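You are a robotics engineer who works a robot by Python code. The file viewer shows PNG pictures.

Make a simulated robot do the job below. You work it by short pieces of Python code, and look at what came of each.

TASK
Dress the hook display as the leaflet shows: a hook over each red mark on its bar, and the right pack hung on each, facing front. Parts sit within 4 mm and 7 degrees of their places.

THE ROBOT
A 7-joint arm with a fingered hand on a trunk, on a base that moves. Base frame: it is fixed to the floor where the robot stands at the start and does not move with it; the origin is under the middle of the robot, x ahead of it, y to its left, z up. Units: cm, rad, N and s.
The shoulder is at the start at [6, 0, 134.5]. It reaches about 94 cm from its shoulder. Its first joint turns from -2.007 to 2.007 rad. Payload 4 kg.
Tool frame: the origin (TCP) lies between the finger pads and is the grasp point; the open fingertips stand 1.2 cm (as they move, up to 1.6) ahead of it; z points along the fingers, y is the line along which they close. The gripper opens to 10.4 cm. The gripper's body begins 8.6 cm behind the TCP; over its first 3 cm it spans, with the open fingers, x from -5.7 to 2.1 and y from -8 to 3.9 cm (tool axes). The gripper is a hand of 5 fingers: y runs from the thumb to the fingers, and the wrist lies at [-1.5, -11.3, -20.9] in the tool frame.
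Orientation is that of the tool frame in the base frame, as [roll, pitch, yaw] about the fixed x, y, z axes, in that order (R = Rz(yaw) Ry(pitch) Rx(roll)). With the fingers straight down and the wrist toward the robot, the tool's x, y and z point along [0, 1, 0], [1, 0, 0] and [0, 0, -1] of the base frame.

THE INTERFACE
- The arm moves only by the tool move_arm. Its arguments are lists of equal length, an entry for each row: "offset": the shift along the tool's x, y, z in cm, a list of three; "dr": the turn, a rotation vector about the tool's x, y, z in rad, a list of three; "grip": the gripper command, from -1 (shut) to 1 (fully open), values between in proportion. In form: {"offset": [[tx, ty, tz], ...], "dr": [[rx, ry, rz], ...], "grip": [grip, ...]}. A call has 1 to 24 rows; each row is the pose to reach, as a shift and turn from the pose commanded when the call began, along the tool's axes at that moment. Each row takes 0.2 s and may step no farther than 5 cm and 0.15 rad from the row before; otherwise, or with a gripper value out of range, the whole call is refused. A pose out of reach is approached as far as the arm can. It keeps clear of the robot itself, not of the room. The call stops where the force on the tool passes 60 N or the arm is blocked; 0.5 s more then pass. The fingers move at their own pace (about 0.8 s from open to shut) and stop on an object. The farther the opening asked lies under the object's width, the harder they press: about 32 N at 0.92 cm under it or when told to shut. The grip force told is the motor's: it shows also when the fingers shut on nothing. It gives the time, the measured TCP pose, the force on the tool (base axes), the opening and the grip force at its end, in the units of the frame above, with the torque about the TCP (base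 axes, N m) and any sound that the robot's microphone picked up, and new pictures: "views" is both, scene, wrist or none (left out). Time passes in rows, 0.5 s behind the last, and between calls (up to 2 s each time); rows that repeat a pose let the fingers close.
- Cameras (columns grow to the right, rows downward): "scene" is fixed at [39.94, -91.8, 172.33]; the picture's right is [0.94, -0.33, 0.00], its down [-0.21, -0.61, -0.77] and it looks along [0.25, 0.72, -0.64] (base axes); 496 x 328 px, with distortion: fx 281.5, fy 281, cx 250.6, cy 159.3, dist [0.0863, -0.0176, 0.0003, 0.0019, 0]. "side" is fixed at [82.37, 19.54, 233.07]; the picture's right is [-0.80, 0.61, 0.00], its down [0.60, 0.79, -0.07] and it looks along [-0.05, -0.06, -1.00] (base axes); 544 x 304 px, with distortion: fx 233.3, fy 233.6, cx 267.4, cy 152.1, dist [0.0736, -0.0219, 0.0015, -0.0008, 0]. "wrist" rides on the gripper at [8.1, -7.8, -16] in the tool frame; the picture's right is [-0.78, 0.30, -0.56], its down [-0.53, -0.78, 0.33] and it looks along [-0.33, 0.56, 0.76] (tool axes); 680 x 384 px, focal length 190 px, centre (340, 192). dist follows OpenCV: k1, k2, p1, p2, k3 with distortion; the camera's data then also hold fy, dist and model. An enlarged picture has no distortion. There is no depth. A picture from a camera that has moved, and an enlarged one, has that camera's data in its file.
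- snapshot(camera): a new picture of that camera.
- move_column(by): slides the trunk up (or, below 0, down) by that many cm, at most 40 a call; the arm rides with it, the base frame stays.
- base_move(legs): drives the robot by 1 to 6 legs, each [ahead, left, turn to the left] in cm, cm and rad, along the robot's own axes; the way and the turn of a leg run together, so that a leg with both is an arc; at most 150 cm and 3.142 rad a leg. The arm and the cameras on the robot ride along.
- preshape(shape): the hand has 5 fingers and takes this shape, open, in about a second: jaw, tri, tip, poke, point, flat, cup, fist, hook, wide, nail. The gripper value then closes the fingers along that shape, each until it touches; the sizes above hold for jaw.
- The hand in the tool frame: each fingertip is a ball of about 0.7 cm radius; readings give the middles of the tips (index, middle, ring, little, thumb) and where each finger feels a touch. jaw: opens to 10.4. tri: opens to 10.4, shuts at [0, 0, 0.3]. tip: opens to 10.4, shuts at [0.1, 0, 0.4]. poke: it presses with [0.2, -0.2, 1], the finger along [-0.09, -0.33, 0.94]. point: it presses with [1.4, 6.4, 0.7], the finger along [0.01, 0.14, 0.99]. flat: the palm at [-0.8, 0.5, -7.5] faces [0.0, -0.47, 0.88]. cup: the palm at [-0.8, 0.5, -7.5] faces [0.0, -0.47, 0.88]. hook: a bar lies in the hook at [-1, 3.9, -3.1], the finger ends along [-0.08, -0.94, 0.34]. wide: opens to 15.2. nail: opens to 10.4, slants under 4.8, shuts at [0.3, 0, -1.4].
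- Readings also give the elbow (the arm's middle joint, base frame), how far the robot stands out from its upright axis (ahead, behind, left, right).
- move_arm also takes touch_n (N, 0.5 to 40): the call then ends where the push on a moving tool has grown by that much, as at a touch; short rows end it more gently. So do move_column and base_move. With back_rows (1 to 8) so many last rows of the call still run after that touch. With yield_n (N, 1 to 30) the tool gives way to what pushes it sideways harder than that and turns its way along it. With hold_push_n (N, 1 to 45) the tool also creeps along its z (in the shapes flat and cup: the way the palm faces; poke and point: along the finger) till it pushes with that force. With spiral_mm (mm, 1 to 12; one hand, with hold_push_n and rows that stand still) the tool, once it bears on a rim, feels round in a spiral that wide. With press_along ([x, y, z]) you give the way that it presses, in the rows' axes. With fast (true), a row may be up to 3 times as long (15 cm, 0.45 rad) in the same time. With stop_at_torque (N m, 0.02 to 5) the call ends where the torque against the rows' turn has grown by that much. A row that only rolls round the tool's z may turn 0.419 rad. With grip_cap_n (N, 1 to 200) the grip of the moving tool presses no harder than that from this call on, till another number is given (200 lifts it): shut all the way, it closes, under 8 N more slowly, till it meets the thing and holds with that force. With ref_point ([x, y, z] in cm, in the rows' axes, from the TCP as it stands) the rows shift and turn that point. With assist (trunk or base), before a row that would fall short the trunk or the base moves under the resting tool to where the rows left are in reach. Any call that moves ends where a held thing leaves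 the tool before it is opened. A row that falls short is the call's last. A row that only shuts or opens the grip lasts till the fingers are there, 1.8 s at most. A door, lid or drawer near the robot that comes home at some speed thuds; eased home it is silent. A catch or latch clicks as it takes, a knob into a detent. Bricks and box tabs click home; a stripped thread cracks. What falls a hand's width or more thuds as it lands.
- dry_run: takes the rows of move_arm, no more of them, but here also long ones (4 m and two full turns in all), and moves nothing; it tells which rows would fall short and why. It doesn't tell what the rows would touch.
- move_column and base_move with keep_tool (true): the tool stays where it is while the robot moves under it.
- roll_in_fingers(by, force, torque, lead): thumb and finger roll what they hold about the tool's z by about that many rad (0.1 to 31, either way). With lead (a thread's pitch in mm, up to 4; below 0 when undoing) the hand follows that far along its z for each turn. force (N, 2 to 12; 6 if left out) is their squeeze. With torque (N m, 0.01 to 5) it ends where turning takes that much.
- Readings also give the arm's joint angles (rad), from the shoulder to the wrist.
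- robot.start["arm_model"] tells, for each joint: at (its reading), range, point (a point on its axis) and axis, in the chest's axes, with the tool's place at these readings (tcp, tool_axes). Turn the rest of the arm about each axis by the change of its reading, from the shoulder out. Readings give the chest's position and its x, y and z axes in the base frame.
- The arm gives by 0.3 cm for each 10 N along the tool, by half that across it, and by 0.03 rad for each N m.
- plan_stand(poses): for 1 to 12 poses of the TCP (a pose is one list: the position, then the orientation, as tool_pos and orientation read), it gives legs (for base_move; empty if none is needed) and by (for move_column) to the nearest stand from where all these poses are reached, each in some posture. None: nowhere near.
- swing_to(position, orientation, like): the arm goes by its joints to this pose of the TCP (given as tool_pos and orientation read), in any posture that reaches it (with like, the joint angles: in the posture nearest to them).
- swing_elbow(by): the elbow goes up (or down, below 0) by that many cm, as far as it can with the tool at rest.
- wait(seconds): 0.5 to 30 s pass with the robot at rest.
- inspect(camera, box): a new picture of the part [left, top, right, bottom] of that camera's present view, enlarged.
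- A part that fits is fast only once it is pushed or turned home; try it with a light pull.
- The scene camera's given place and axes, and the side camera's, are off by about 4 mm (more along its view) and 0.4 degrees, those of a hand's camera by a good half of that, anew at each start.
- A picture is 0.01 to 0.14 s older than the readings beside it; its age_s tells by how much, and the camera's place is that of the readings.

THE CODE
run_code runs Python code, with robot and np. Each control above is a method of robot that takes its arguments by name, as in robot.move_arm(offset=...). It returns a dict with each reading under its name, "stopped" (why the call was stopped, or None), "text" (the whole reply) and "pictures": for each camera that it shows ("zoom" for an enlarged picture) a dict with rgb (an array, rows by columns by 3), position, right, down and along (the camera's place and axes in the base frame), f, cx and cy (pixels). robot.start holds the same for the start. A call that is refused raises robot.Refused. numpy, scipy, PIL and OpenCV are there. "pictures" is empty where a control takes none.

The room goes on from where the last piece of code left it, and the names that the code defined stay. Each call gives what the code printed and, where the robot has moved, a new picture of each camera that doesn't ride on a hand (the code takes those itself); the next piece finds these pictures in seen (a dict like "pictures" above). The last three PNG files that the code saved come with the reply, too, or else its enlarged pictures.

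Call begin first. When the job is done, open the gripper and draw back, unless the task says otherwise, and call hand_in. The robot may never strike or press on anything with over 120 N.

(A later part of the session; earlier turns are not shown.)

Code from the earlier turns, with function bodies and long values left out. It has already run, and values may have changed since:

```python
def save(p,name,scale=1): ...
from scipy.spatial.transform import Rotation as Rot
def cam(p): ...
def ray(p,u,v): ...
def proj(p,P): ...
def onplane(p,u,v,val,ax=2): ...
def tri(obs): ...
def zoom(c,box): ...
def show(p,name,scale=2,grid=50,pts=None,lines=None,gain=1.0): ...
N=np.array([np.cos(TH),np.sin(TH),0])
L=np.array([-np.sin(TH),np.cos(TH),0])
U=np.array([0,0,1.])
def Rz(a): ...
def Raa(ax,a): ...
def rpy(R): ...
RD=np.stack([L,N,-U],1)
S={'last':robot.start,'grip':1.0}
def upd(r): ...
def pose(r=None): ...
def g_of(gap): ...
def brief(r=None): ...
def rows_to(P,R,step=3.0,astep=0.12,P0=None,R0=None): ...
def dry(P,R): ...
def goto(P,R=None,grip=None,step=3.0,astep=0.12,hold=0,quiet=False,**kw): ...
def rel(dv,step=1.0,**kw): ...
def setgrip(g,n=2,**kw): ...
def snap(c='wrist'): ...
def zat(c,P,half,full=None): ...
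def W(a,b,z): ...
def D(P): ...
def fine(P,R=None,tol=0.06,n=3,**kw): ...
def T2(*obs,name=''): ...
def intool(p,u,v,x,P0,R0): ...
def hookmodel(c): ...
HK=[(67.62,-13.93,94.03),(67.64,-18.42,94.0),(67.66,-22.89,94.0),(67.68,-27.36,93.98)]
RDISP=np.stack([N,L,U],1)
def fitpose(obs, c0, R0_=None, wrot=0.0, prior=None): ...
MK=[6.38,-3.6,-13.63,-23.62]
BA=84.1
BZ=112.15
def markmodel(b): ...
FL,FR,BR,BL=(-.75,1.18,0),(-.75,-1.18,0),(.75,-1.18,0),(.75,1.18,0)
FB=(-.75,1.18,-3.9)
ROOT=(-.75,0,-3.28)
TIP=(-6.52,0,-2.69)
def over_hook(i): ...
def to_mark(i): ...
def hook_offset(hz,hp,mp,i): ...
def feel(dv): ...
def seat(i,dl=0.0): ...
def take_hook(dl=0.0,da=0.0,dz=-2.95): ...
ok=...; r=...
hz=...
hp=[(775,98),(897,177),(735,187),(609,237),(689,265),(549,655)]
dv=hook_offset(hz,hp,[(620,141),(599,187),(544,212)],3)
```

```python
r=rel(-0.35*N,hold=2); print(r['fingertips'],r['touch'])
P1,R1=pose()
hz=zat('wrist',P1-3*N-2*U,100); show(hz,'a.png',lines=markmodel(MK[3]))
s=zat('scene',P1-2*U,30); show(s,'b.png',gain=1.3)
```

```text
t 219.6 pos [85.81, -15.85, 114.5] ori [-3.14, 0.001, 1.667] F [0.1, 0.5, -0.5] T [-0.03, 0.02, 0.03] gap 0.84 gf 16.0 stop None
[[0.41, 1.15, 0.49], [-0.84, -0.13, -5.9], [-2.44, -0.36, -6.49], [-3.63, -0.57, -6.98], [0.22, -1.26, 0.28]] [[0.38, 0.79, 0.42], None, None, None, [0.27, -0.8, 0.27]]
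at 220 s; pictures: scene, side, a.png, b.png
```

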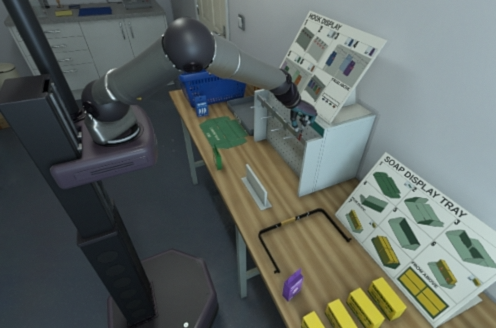

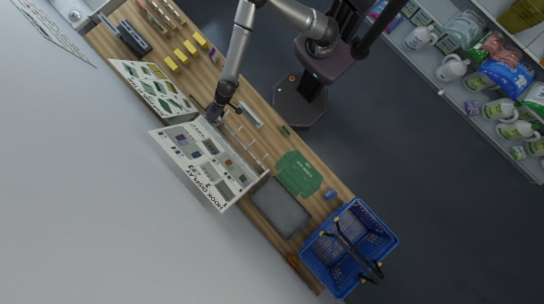

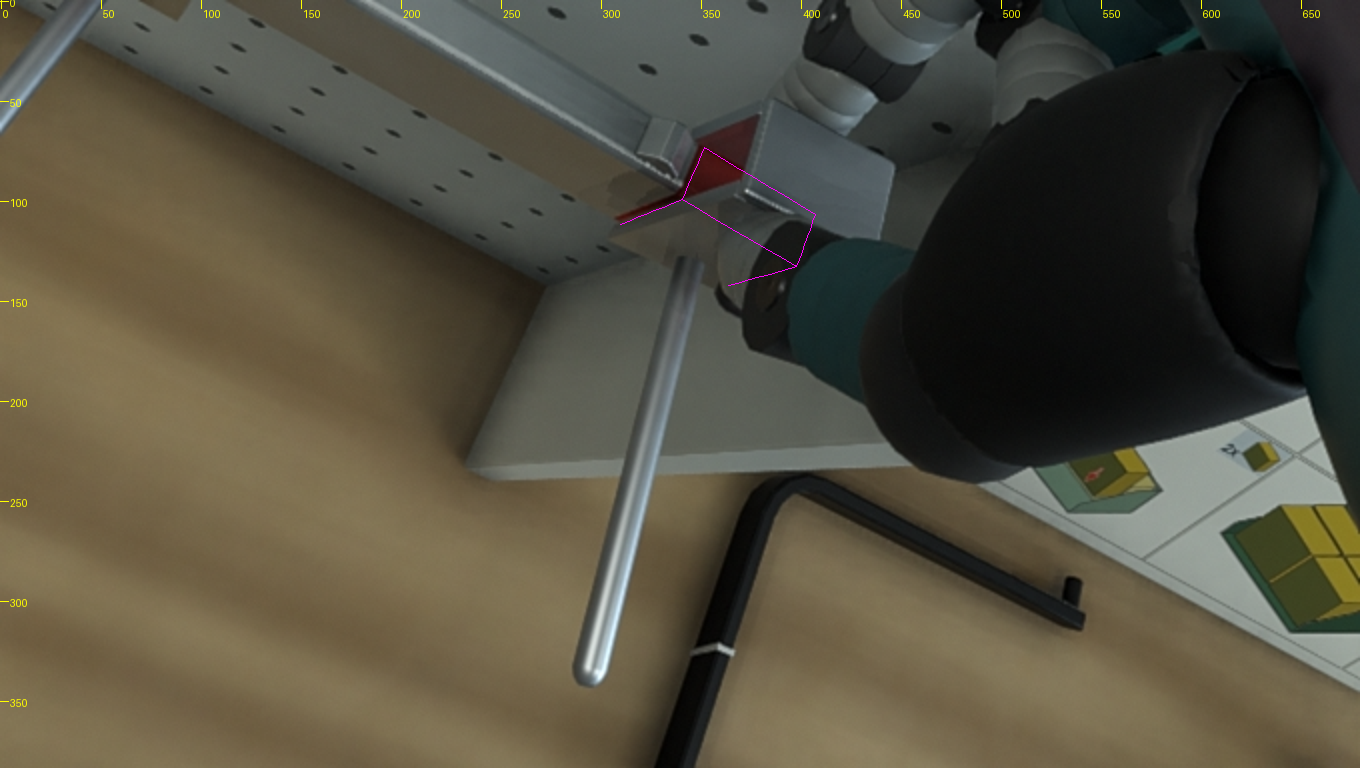

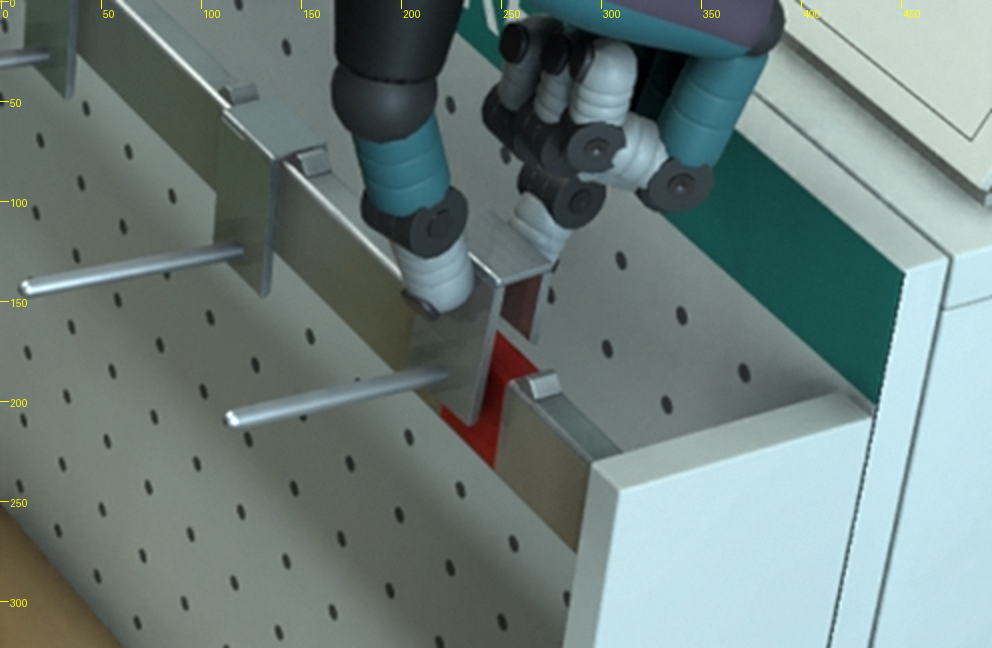

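```python
hp=[(769,97),(897,165),(743,193),(609,238),(689,264),(591,668)]
c,R,e=fitpose([(hz,m,*q) for m,q in zip((BL,BR,FL,FB,ROOT,TIP),hp)],P1)
print(D(c),Rot.from_matrix(RDISP.T@R).as_rotvec(),e)
# scene: relative to hook 3 (seated) to remove camera bias
FRB=(-.75,-1.18,-3.9)
c3,R3,e3=fitpose([(s,FR,274,161),(s,FL,222,113),(s,FRB,263,297),(s,TIP,27,288),(s,ROOT,240,252)],W(BA,MK[2],BZ+.2),prior=3)
print(D(c3),Rot.from_matrix(RDISP.T@R3).as_rotvec(),e3)
c4,R4,e4=fitpose([(s,FR,497,283),(s,BR,553,265),(s,FRB,469,424),(s,TIP,233,418),(s,ROOT,443,376)],c,prior=3)
print(D(c4),Rot.from_matrix(RDISP.T@R4).as_rotvec(),e4)
```

```text
[ 83.803 -23.264 114.974] [0.048 0.025 0.092] [ 0.629 -0.007 -1.314  0.063  0.109 -0.065  0.183  0.601  0.656 -1.127 -0.229  0.449  0.     0.     0.   ]
[ 83.984 -13.844 112.095] [-0.012 -0.014 -0.01 ] [-0.92  -0.311  0.859 -0.238 -0.506  0.338  0.735  0.194 -0.157 -0.13  -0.    -0.    -0.    -0.289 -0.67  -0.766]
[ 83.741 -23.451 114.649] [0.034 0.036 0.073] [ 0.194 -0.49  -0.211  0.296  0.154  0.642 -0.068  0.102 -0.076 -0.698  0.     0.     0.    -0.136 -0.576 -0.973]
at 220 s; pictures: none, as the robot has not moved
```

```python
dR=RDISP@Rot.from_rotvec([-0.045,-0.025,-0.078]).as_matrix()@RDISP.T
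piv=c-1.5*U
goto(piv+dR@(P1-piv)-0.1*N,dR@R1,astep=0.03,touch_n=3)
P1,R1=pose()
hz=zat('wrist',P1-3*N-2*U,100); show(hz,'a.png',lines=markmodel(MK[3]))
s=zat('scene',P1-2*U,30); show(s,'b.png',gain=1.3)
```

```text
t 221.1 pos [85.79, -16.04, 114.61] ori [3.114, 0.041, 1.589] F [0.2, -0.7, -0.5] T [0.0, -0.01, 0.0] gap 0.84 gf 16.0 stop None
at 221 s; pictures: scene, side, a.png, b.png
```

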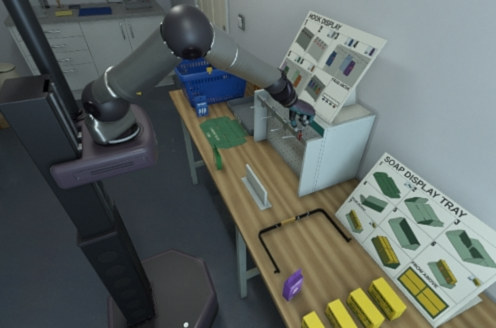

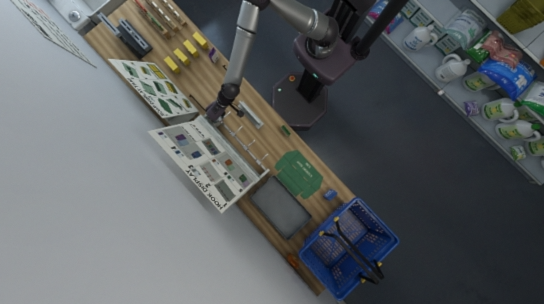

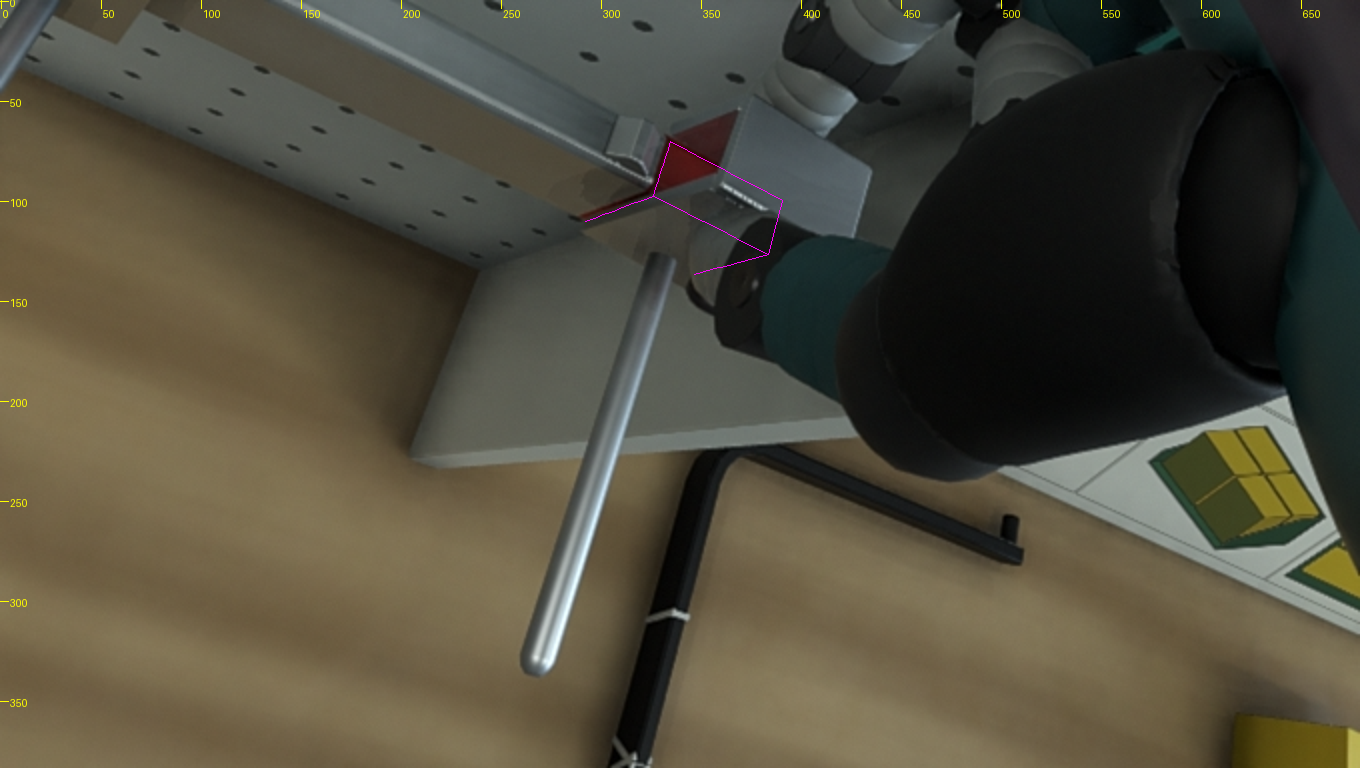

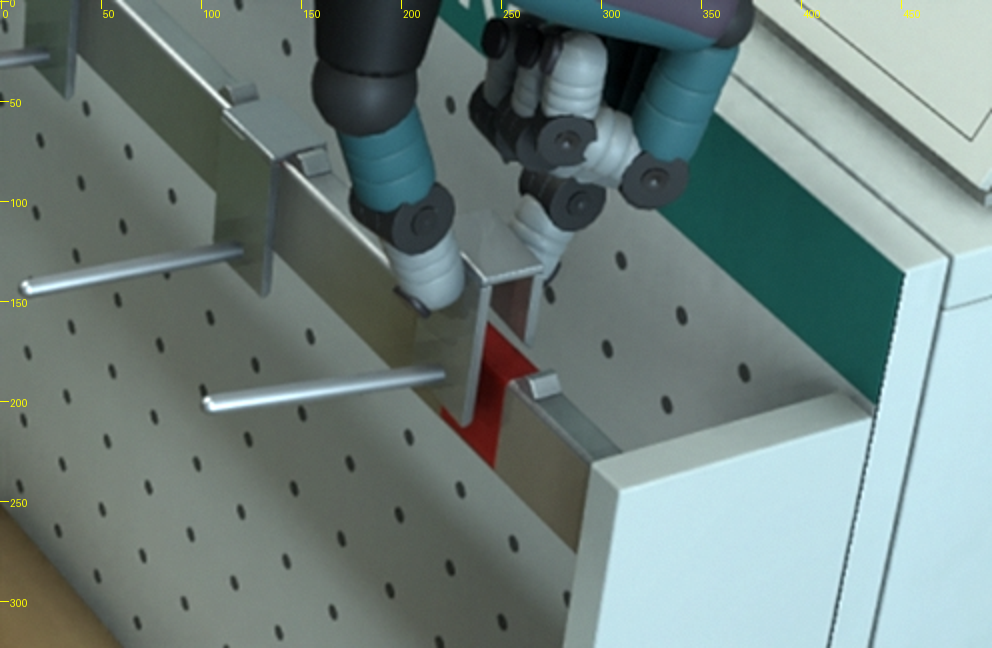

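```python
hp=[(750,95),(873,171),(715,185),(583,233),(661,261),(538,657)]
dv=hook_offset(hz,hp,[(668,136),(651,188),(577,218)],3); print(dv)
r=rel(dv[1]*L)
for k in range(9):
    r=rel(0.12*N,hold=3,quiet=True); print(D(pose()[0]),r.get('mean force'))
    if np.array(r['mean force'])@N<-0.6: break
P1,R1=pose(); w=snap()
hz3=zat('wrist',P1-1*N-2*U,60,w); show(hz3,'a.png')
s=zat('scene',P1-2*U,30); show(s,'b.png',gain=1.3)
```

```text
hook [ 83.707 -23.297 114.903] tool [ 0.33  -0.318 -0.315] [ 0.008  0.004 -0.055] 1.4180935488689101
mark [[ 84.166 -23.551 112.15 ]
 [ 84.205 -23.552 112.15 ]
 [ 84.094 -23.468 109.85 ]]
[ 0.448 -0.227 -2.753]
t 221.6 pos [85.76, -16.12, 114.52] ori [3.117, 0.041, 1.586] F [0.2, 0.0, -0.5] T [0.0, -0.02, -0.04] gap 0.84 gf 16.1 stop None
[ 83.996 -23.791 114.65 ] [0.12, -0.24, -0.45]
[ 84.167 -23.786 114.66 ] [0.01, 0.22, -0.11]
[ 84.215 -23.7   114.65 ] [-0.6, -0.16, -0.32]
at 224 s; pictures: scene, side, a.png, b.png
```

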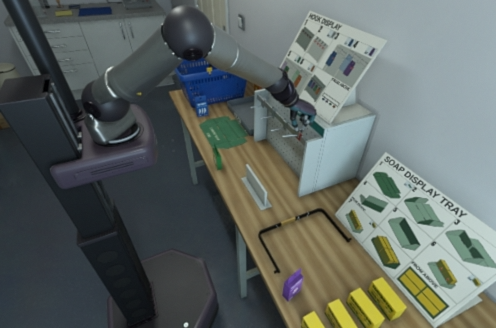

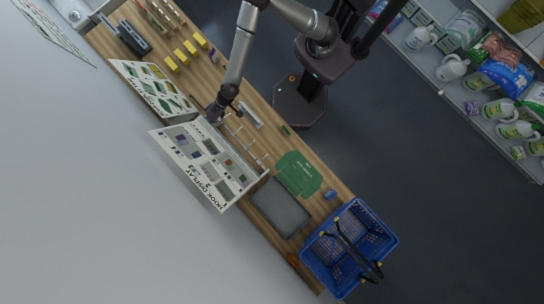

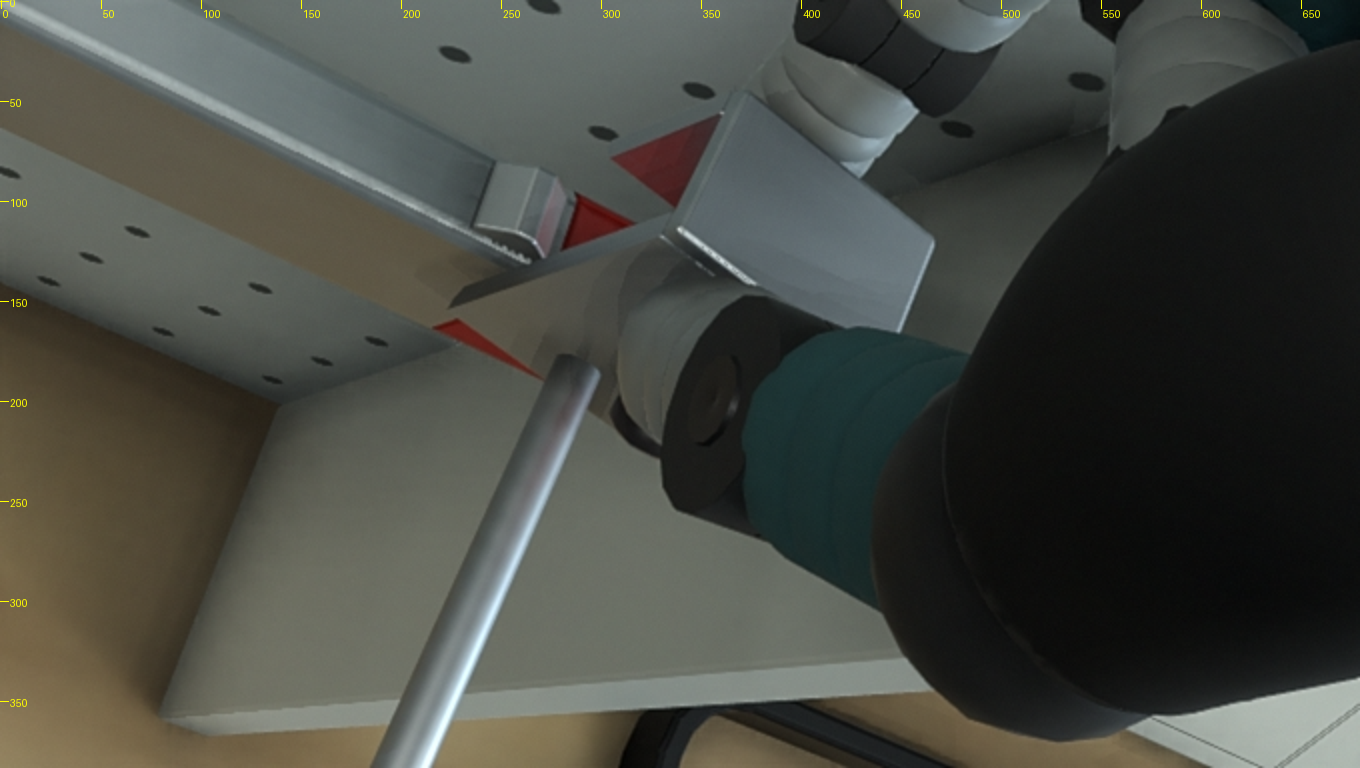

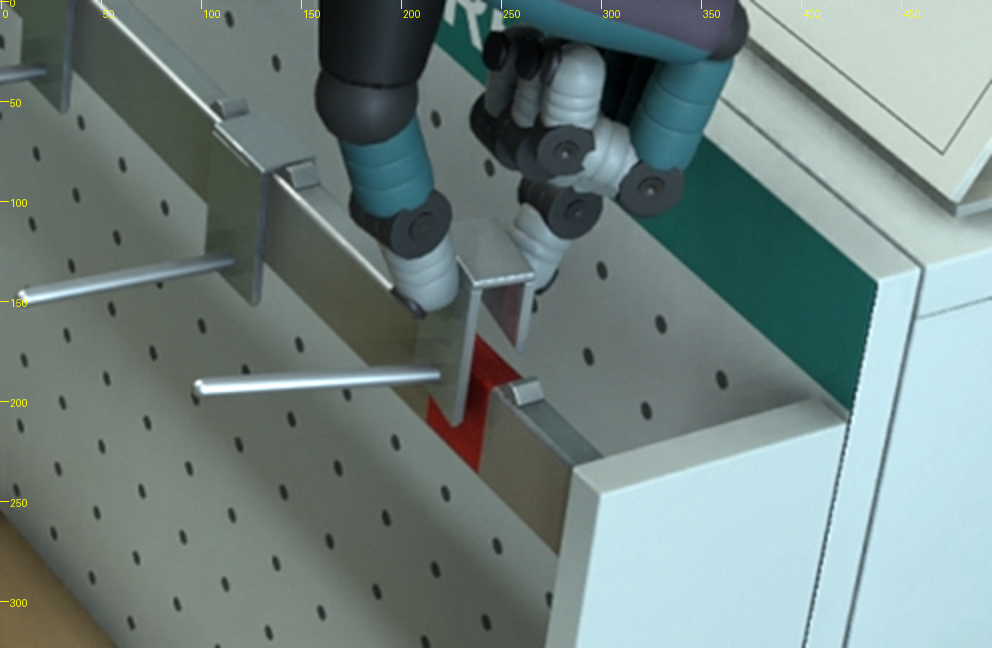

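```python
r=upd(robot.wait(seconds=1.0)); print(r['fingertips'],r['touch'],r['finger_gap'],r['grip_force'],r.get('mean force'))
P1,R1=pose()
hz=zat('wrist',P1-3*N-2*U,100); show(hz,'a.png',lines=markmodel(MK[3]))
c,R,e=fitpose([(hz3,m,*q) for m,q in zip((BL,BR,FL,FB,ROOT),[(747,90),(936,241),(664,232),(447,306),(578,368)])],P1)
print(D(c),Rot.from_matrix(RDISP.T@R).as_rotvec(),e)
```

```text
[[0.41, 1.15, 0.49], [-0.84, -0.13, -5.9], [-2.44, -0.36, -6.49], [-3.63, -0.57, -6.98], [0.48, -1.32, 0.32]] [[0.49, 0.68, 0.46], None, None, None, [0.52, -0.91, 0.36]] 0.85 16.8 [-0.69, -0.11, -0.27]
[ 83.833 -23.04  115.431] [ 0.007 -0.02  -0.171] [-2.751 -1.407  0.658  1.662  1.906  0.243  0.912  0.298 -0.781 -0.788  0.    -0.    -0.   ]
at 225 s; pictures: scene, side, a.png
```

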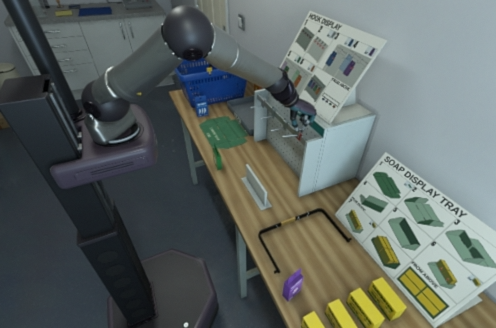

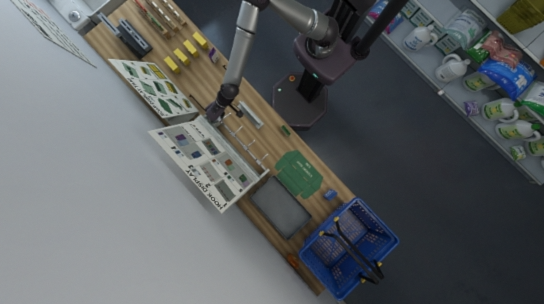

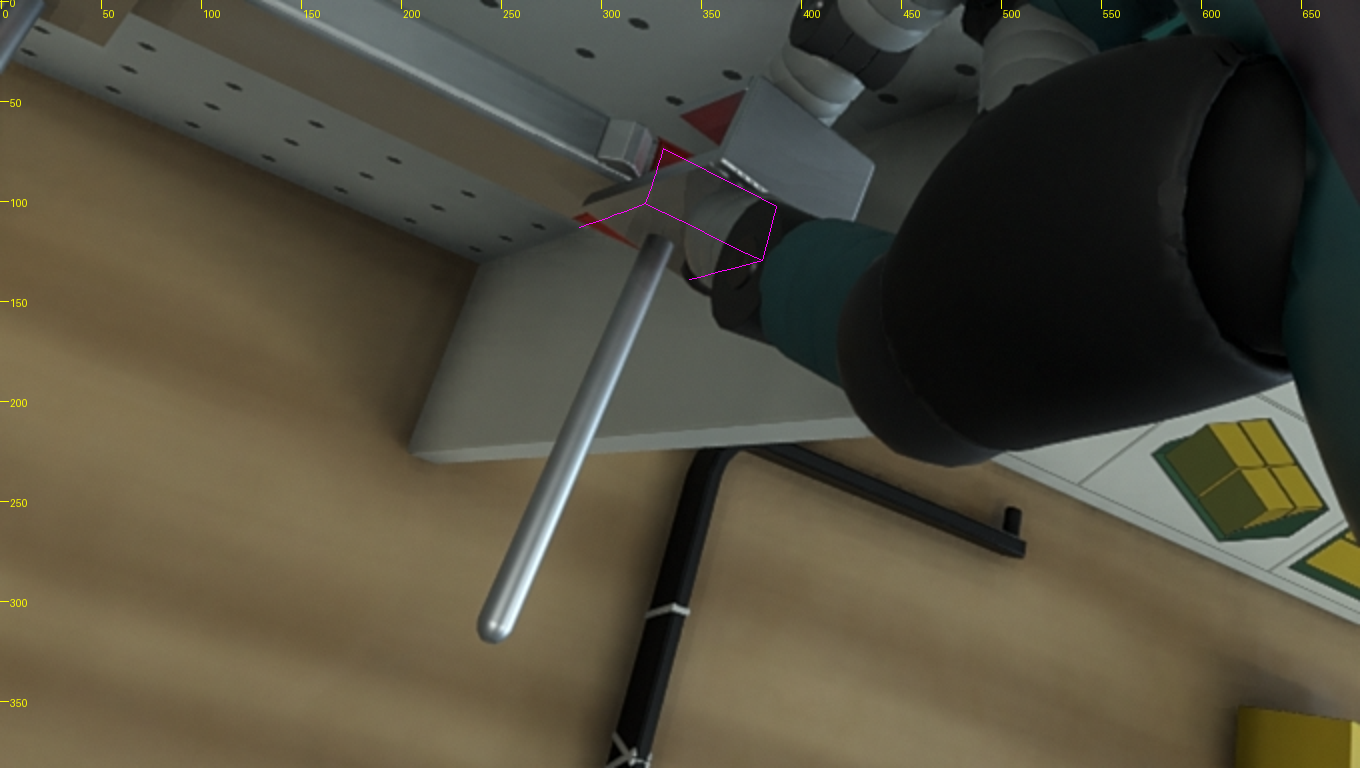

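```python
hp=[(759,75),(876,165),(715,160),(582,203),(660,241),(496,624)]
dv=hook_offset(hz,hp,[(661,137),(643,192),(572,219)],3); print(dv)
c,R,e=fitpose([(hz,m,*q) for m,q in zip((BL,BR,FL,FB,ROOT,TIP),hp)],P1)
dR=Rz(0.135); piv=c-.75*N+1.18*L
goto(piv+dR@(P1-piv)-0.2*N+dv[1]*L,dR@R1,astep=0.03,touch_n=3)
P1,R1=pose(); print(S['last']['fingertips'])
hz=zat('wrist',P1-3*N-2*U,100); show(hz,'a.png',lines=markmodel(MK[3]))
s=zat('scene',P1-2*U,30); show(s,'b.png',gain=1.3)
```

```text
hook [ 83.982 -23.186 115.2  ] tool [ 0.462 -0.257 -0.586] [ 0.021 -0.014 -0.146] 1.0350186966816182
mark [[ 84.255 -23.517 112.15 ]
 [ 84.252 -23.52  112.15 ]
 [ 84.182 -23.456 109.85 ]]
[ 0.247 -0.312 -3.05 ]
t 226.9 pos [86.07, -16.29, 114.68] ori [3.117, 0.039, 1.719] F [0.4, 0.7, 0.5] T [-0.02, 0.01, -0.04] gap 0.84 gf 16.1 stop None
[[0.41, 1.15, 0.49], [-0.84, -0.13, -5.9], [-2.44, -0.36, -6.49], [-3.63, -0.57, -6.98], [0.48, -1.32, 0.32]]
at 227 s; pictures: scene, side, a.png, b.png
```

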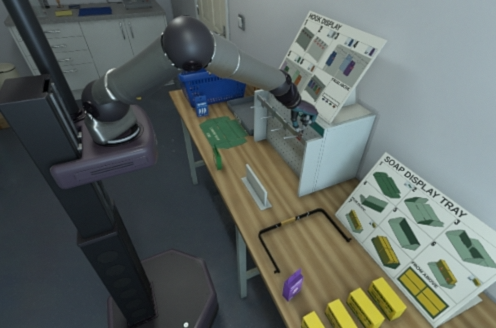

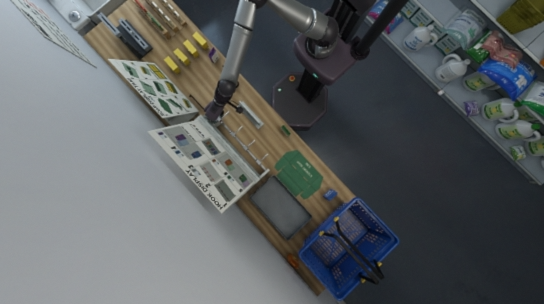

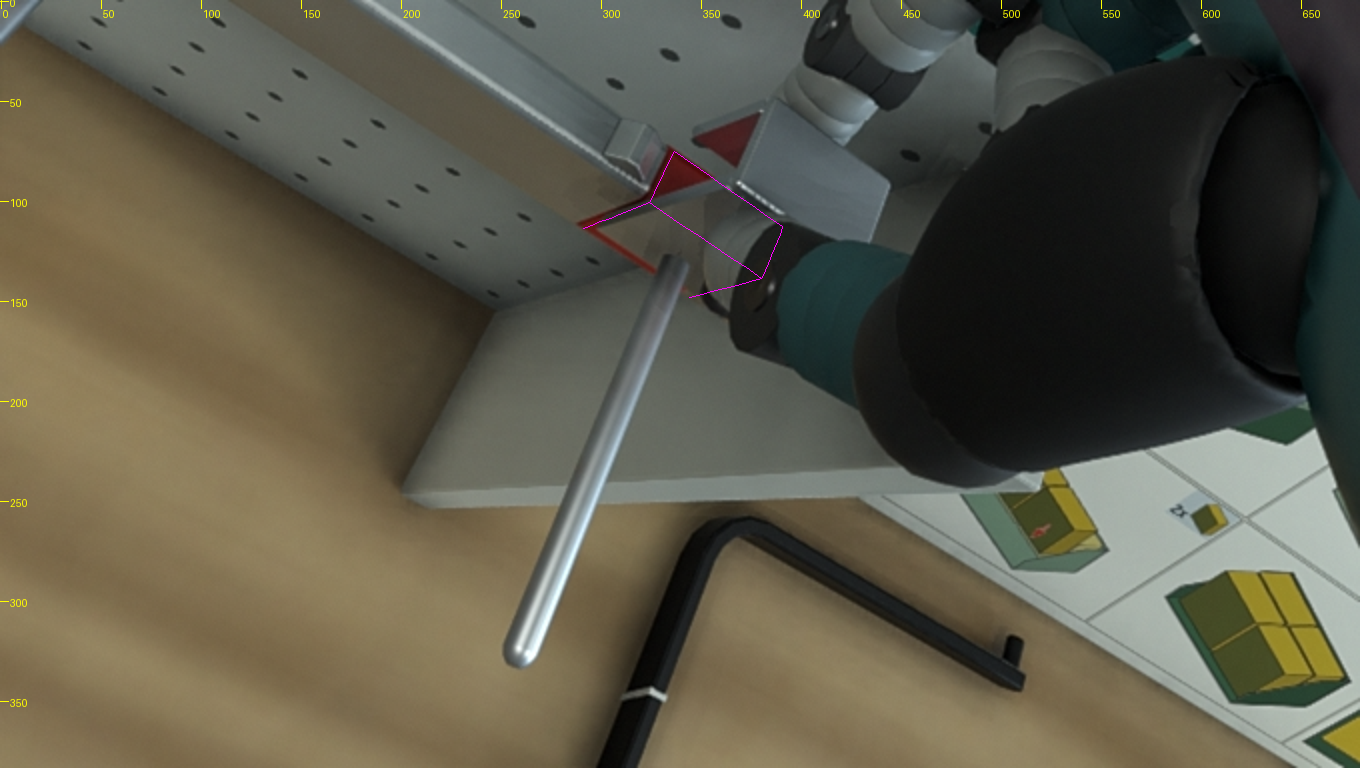

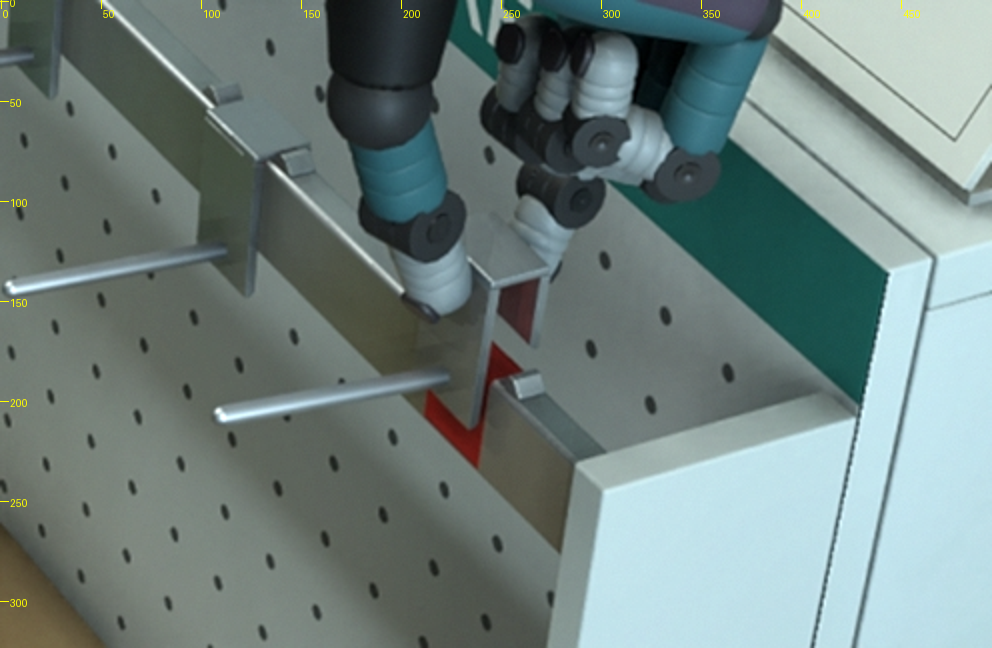

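```python
for k in range(6):
    r=rel(0.1*N,hold=3,quiet=True); print(D(pose()[0]),r.get('mean force'))
    if np.array(r['mean force'])@N<-0.8: break
hz3=zat('wrist',pose()[0]-1*N-2*U,60); show(hz3,'c.png')
r=rel(0.04*N)
print(seat(3))
```

```text
[ 84.425 -23.829 114.63 ] [-0.36, 0.07, -0.39]
[ 84.54 -23.89 114.67] [-0.25, -0.12, -0.53]
[ 84.541 -23.88  114.69 ] [-0.25, -0.03, -0.51]
[ 84.53  -23.889 114.66 ] [-2.02, -0.13, -0.7]
t 231.2 pos [86.48, -16.23, 114.63] ori [3.119, 0.039, 1.717] F [-2.3, 0.0, -0.5] T [-0.02, 0.09, 0.01] gap 0.83 gf 16.3 stop None
t 231.9 pos [86.43, -16.28, 114.64] ori [3.119, 0.039, 1.719] F [-2.0, 0.1, 0.1] T [-0.03, 0.04, -0.02] gap 0.83 gf 15.8 stop None
[ 84.465 -23.943 114.27 ] [-0.396  0.066 -0.09 ]
[ 84.476 -24.045 113.87 ] [-0.744 -0.234  0.09 ]
[ 84.41  -23.989 113.47 ] [-1.422 -0.294 -0.1  ]
[ 84.443 -23.962 112.99 ] [-2.047  0.345  0.08 ]
[ 84.504 -23.957 112.55 ] [-1.89   0.531  0.47 ]
[ 84.45  -23.882 112.15 ] [-1.603 -0.077 -0.06 ]
t 240.7 pos [86.32, -16.27, 111.92] ori [3.117, 0.039, 1.717] F [-1.4, -0.5, 0.4] T [0.01, 0.0, -0.08] gap 0.88 gf 16.1 stop stopped in row 4: the force on the tool changed by as much as was asked; the commanded pose now lies on the row's line, as far along as the tool got
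[ 84.515 -23.938 111.92 ] [-1.905 -0.19   3.59 ]
t 241.4 pos [86.31, -16.27, 111.92] ori [3.117, 0.039, 1.719] F [-0.9, -0.6, 1.0] T [0.02, 0.03, -0.01] gap 0.88 gf 16.2 stop None
t 243.2 pos [86.3, -16.28, 111.88] ori [3.117, 0.039, 1.719] F [-0.3, -0.6, -0.9] T [-0.05, 0.0, -0.01] gap 2.53 gf 0.0 stop None
t 245.0 pos [86.41, -16.18, 114.83] ori [3.117, 0.039, 1.719] F [0.5, 0.6, 0.1] T [0.0, 0.0, -0.01] gap 2.53 gf 0.1 stop None
t 246.0 pos [84.33, -16.49, 117.81] ori [3.115, 0.042, 1.718] F [-1.3, -0.4, -0.7] T [-0.02, 0.01, 0.02] gap 2.53 gf 0.1 stop None
True
at 246 s; pictures: scene, side, c.png, a.png
```

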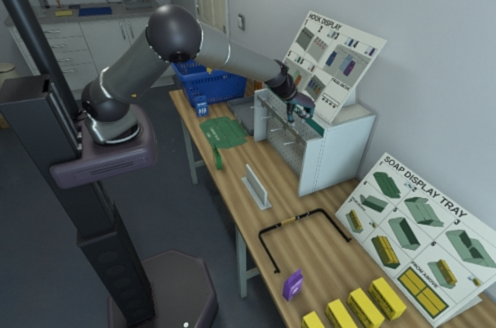

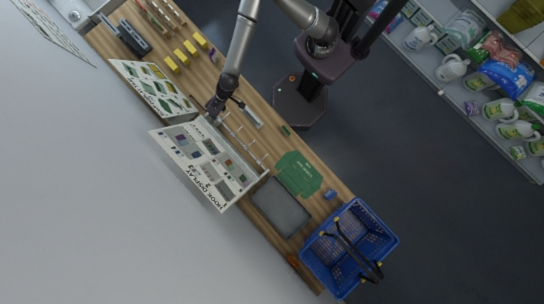

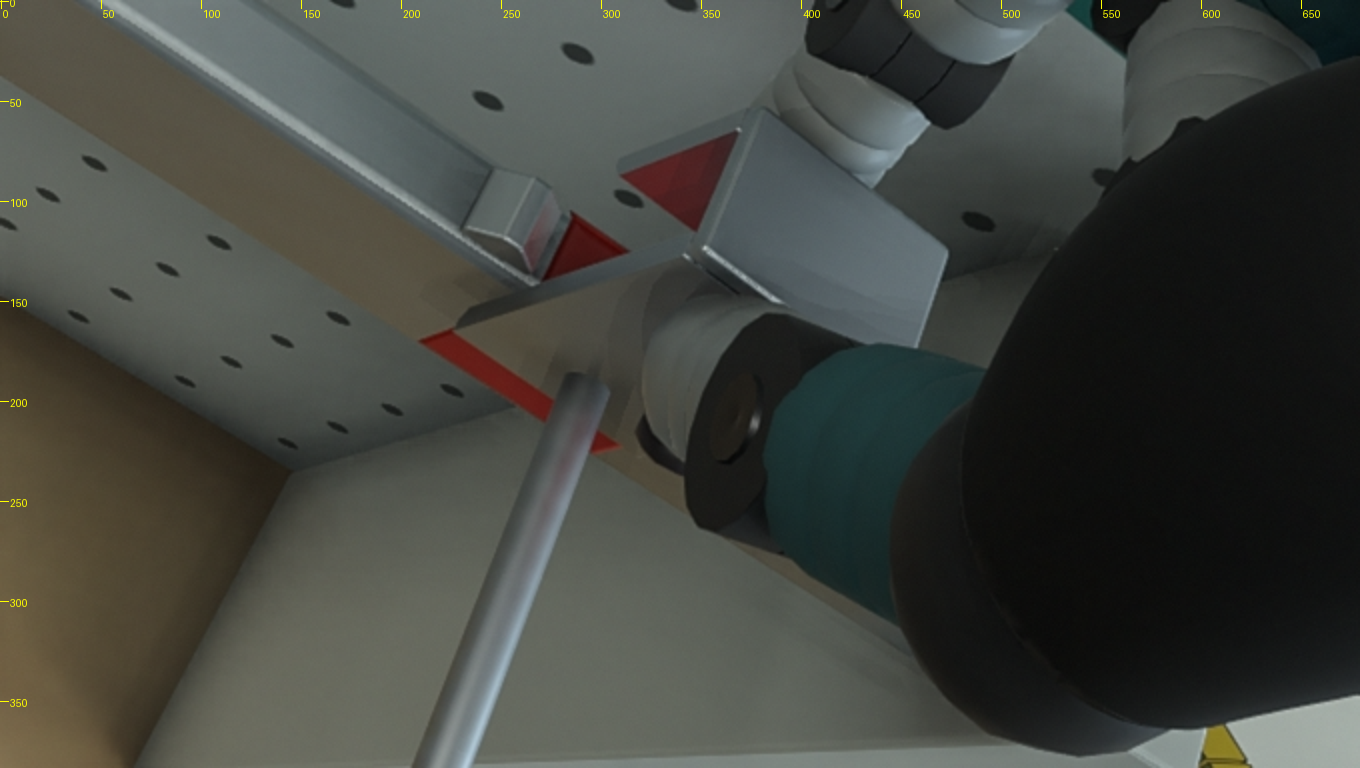

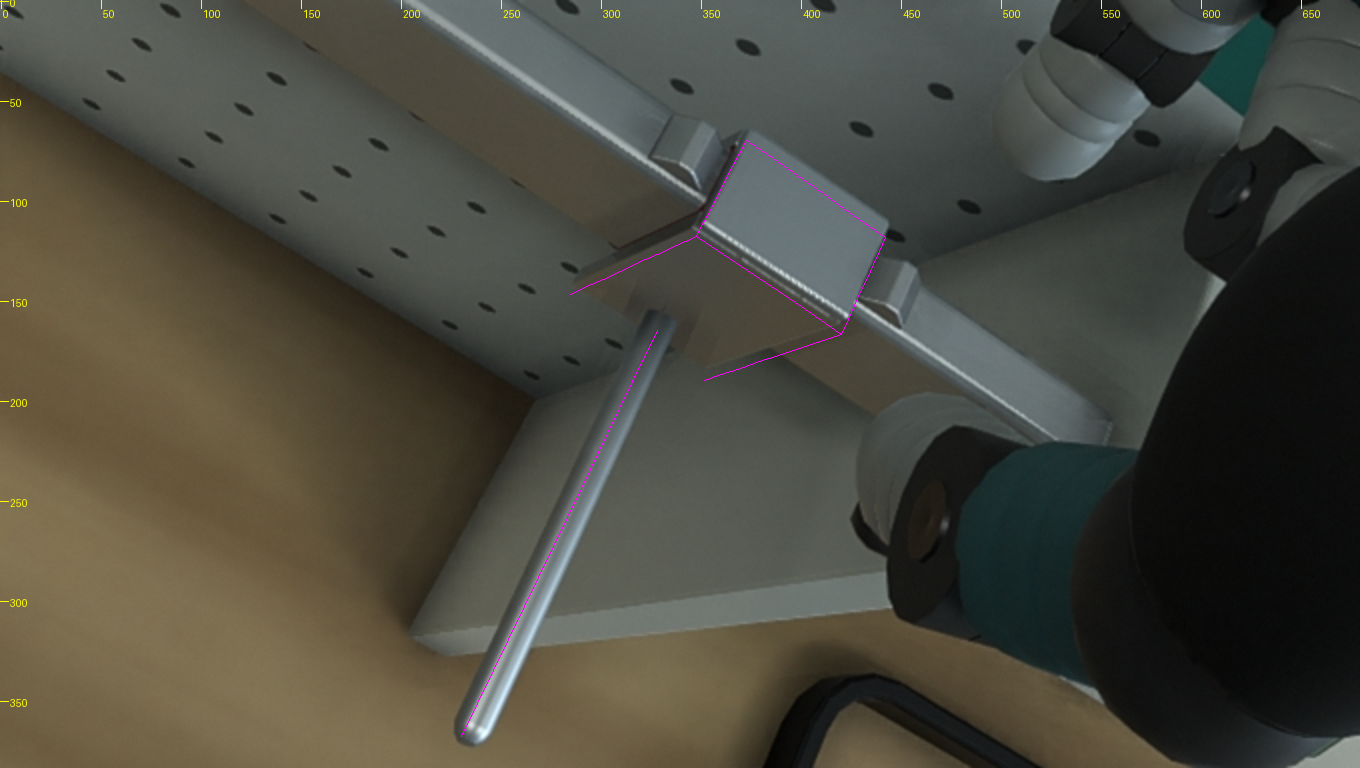

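```python
def RG(psi,phi):
    f=Rz(np.radians(psi))@N; ph=np.radians(phi)
    z=f*np.cos(ph)-U*np.sin(ph); x=f*np.sin(ph)+U*np.cos(ph)
    return np.stack([x,np.cross(z,x),z],1)
goto(W(66,-14,122),RD,quiet=True)
s=zat('scene',W(82,-8,110),45); show(s,'c.png',gain=1.2)
r=upd(robot.preshape(shape='tri')); S['grip']=1.0
r=upd(robot.base_move(legs=[[-2,38,0]])); brief(); print(D(pose()[0]),r['joint angles'],r['robot x, y, heading'])
print(dry(W(65,34,104),RG(90,40)))
print(robot.plan_stand(poses=[[float(x) for x in list(p)+rpy(R)] for p,R in [(W(65,48,91),RG(90,35)),(W(65,40,91),RG(90,35)),(W(65,48,105),RG(90,35)),(W(80,6.4,105),RG(0,35)),(W(72,6.4,105),RG(0,35))]])['text'])
```

```text
t 251.6 pos [61.04, 30.03, 122.21] ori [-3.14, -0.003, 1.668] F [-0.3, 0.3, -0.3] T [0.03, 0.01, 0.0] gap 9.79 gf 0.1 stop None
[ 63.485  24.441 122.21 ] [1.121, 0.393, 1.232, 2.227, 1.81, -0.354, -1.984] [14.15, 24.73, 0.106]
every row is in reach
fingertips at the last pose, as now bent (base frame): [[67.4, 41.0, 104.6], [67.6, 39.9, 103.2], [61.5, 33.8, 105.7], [61.5, 32.5, 105.3], [55.8, 39.2, 103.9]]
legs: []
by: 0.0
at 252 s; pictures: scene, side, c.png
```

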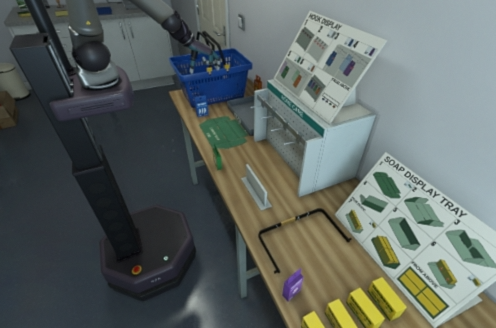

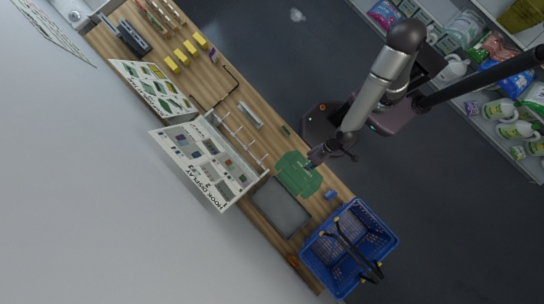

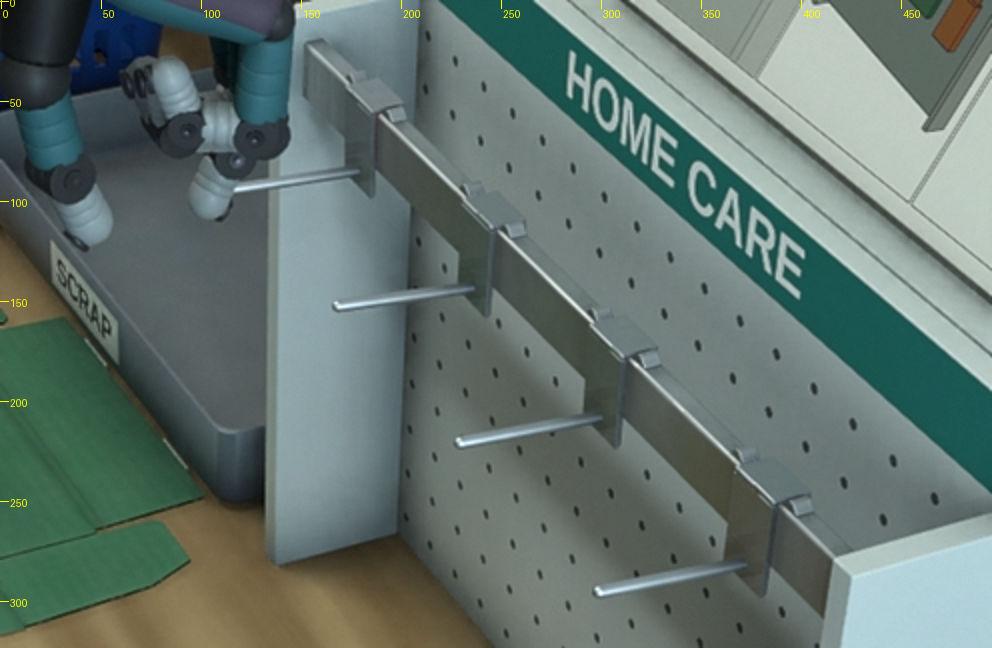

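```python
r=goto(W(64,33,112),RG(90,40)); print(r['joint angles'],r['elbow'])
b1f=snap(); b1=zat('wrist',W(65,48,91),60,b1f); show(b1f,'c.png',1.5); show(b1,'a.png')
r=goto(W(68,38,96),RG(90,35)); print(r['joint angles'],r['elbow'])
b2f=snap(); b2=zat('wrist',W(65,48,91),90,b2f); show(b2,'b.png')
```

```text
t 254.4 pos [60.56, 38.61, 112.1] ori [-3.142, -0.875, 1.661] F [0.4, 0.3, 0.2] T [0.0, -0.02, 0.01] gap 9.79 gf 0.0 stop None
[1.281, 1.47, 1.164, 2.185, 0.757, -0.188, -1.325] [33.65, -6.84, 137.65]
t 256.8 pos [64.5, 44.0, 96.27] ori [-3.136, -0.957, 1.657] F [0.5, -0.4, -0.3] T [0.02, -0.02, 0.03] gap 9.79 gf 0.0 stop None
[1.114, 1.96, 1.012, 1.789, 0.188, -0.108, -1.094] [37.27, -2.24, 121.1]
at 257 s; pictures: scene, side, c.png, a.png, b.png
```

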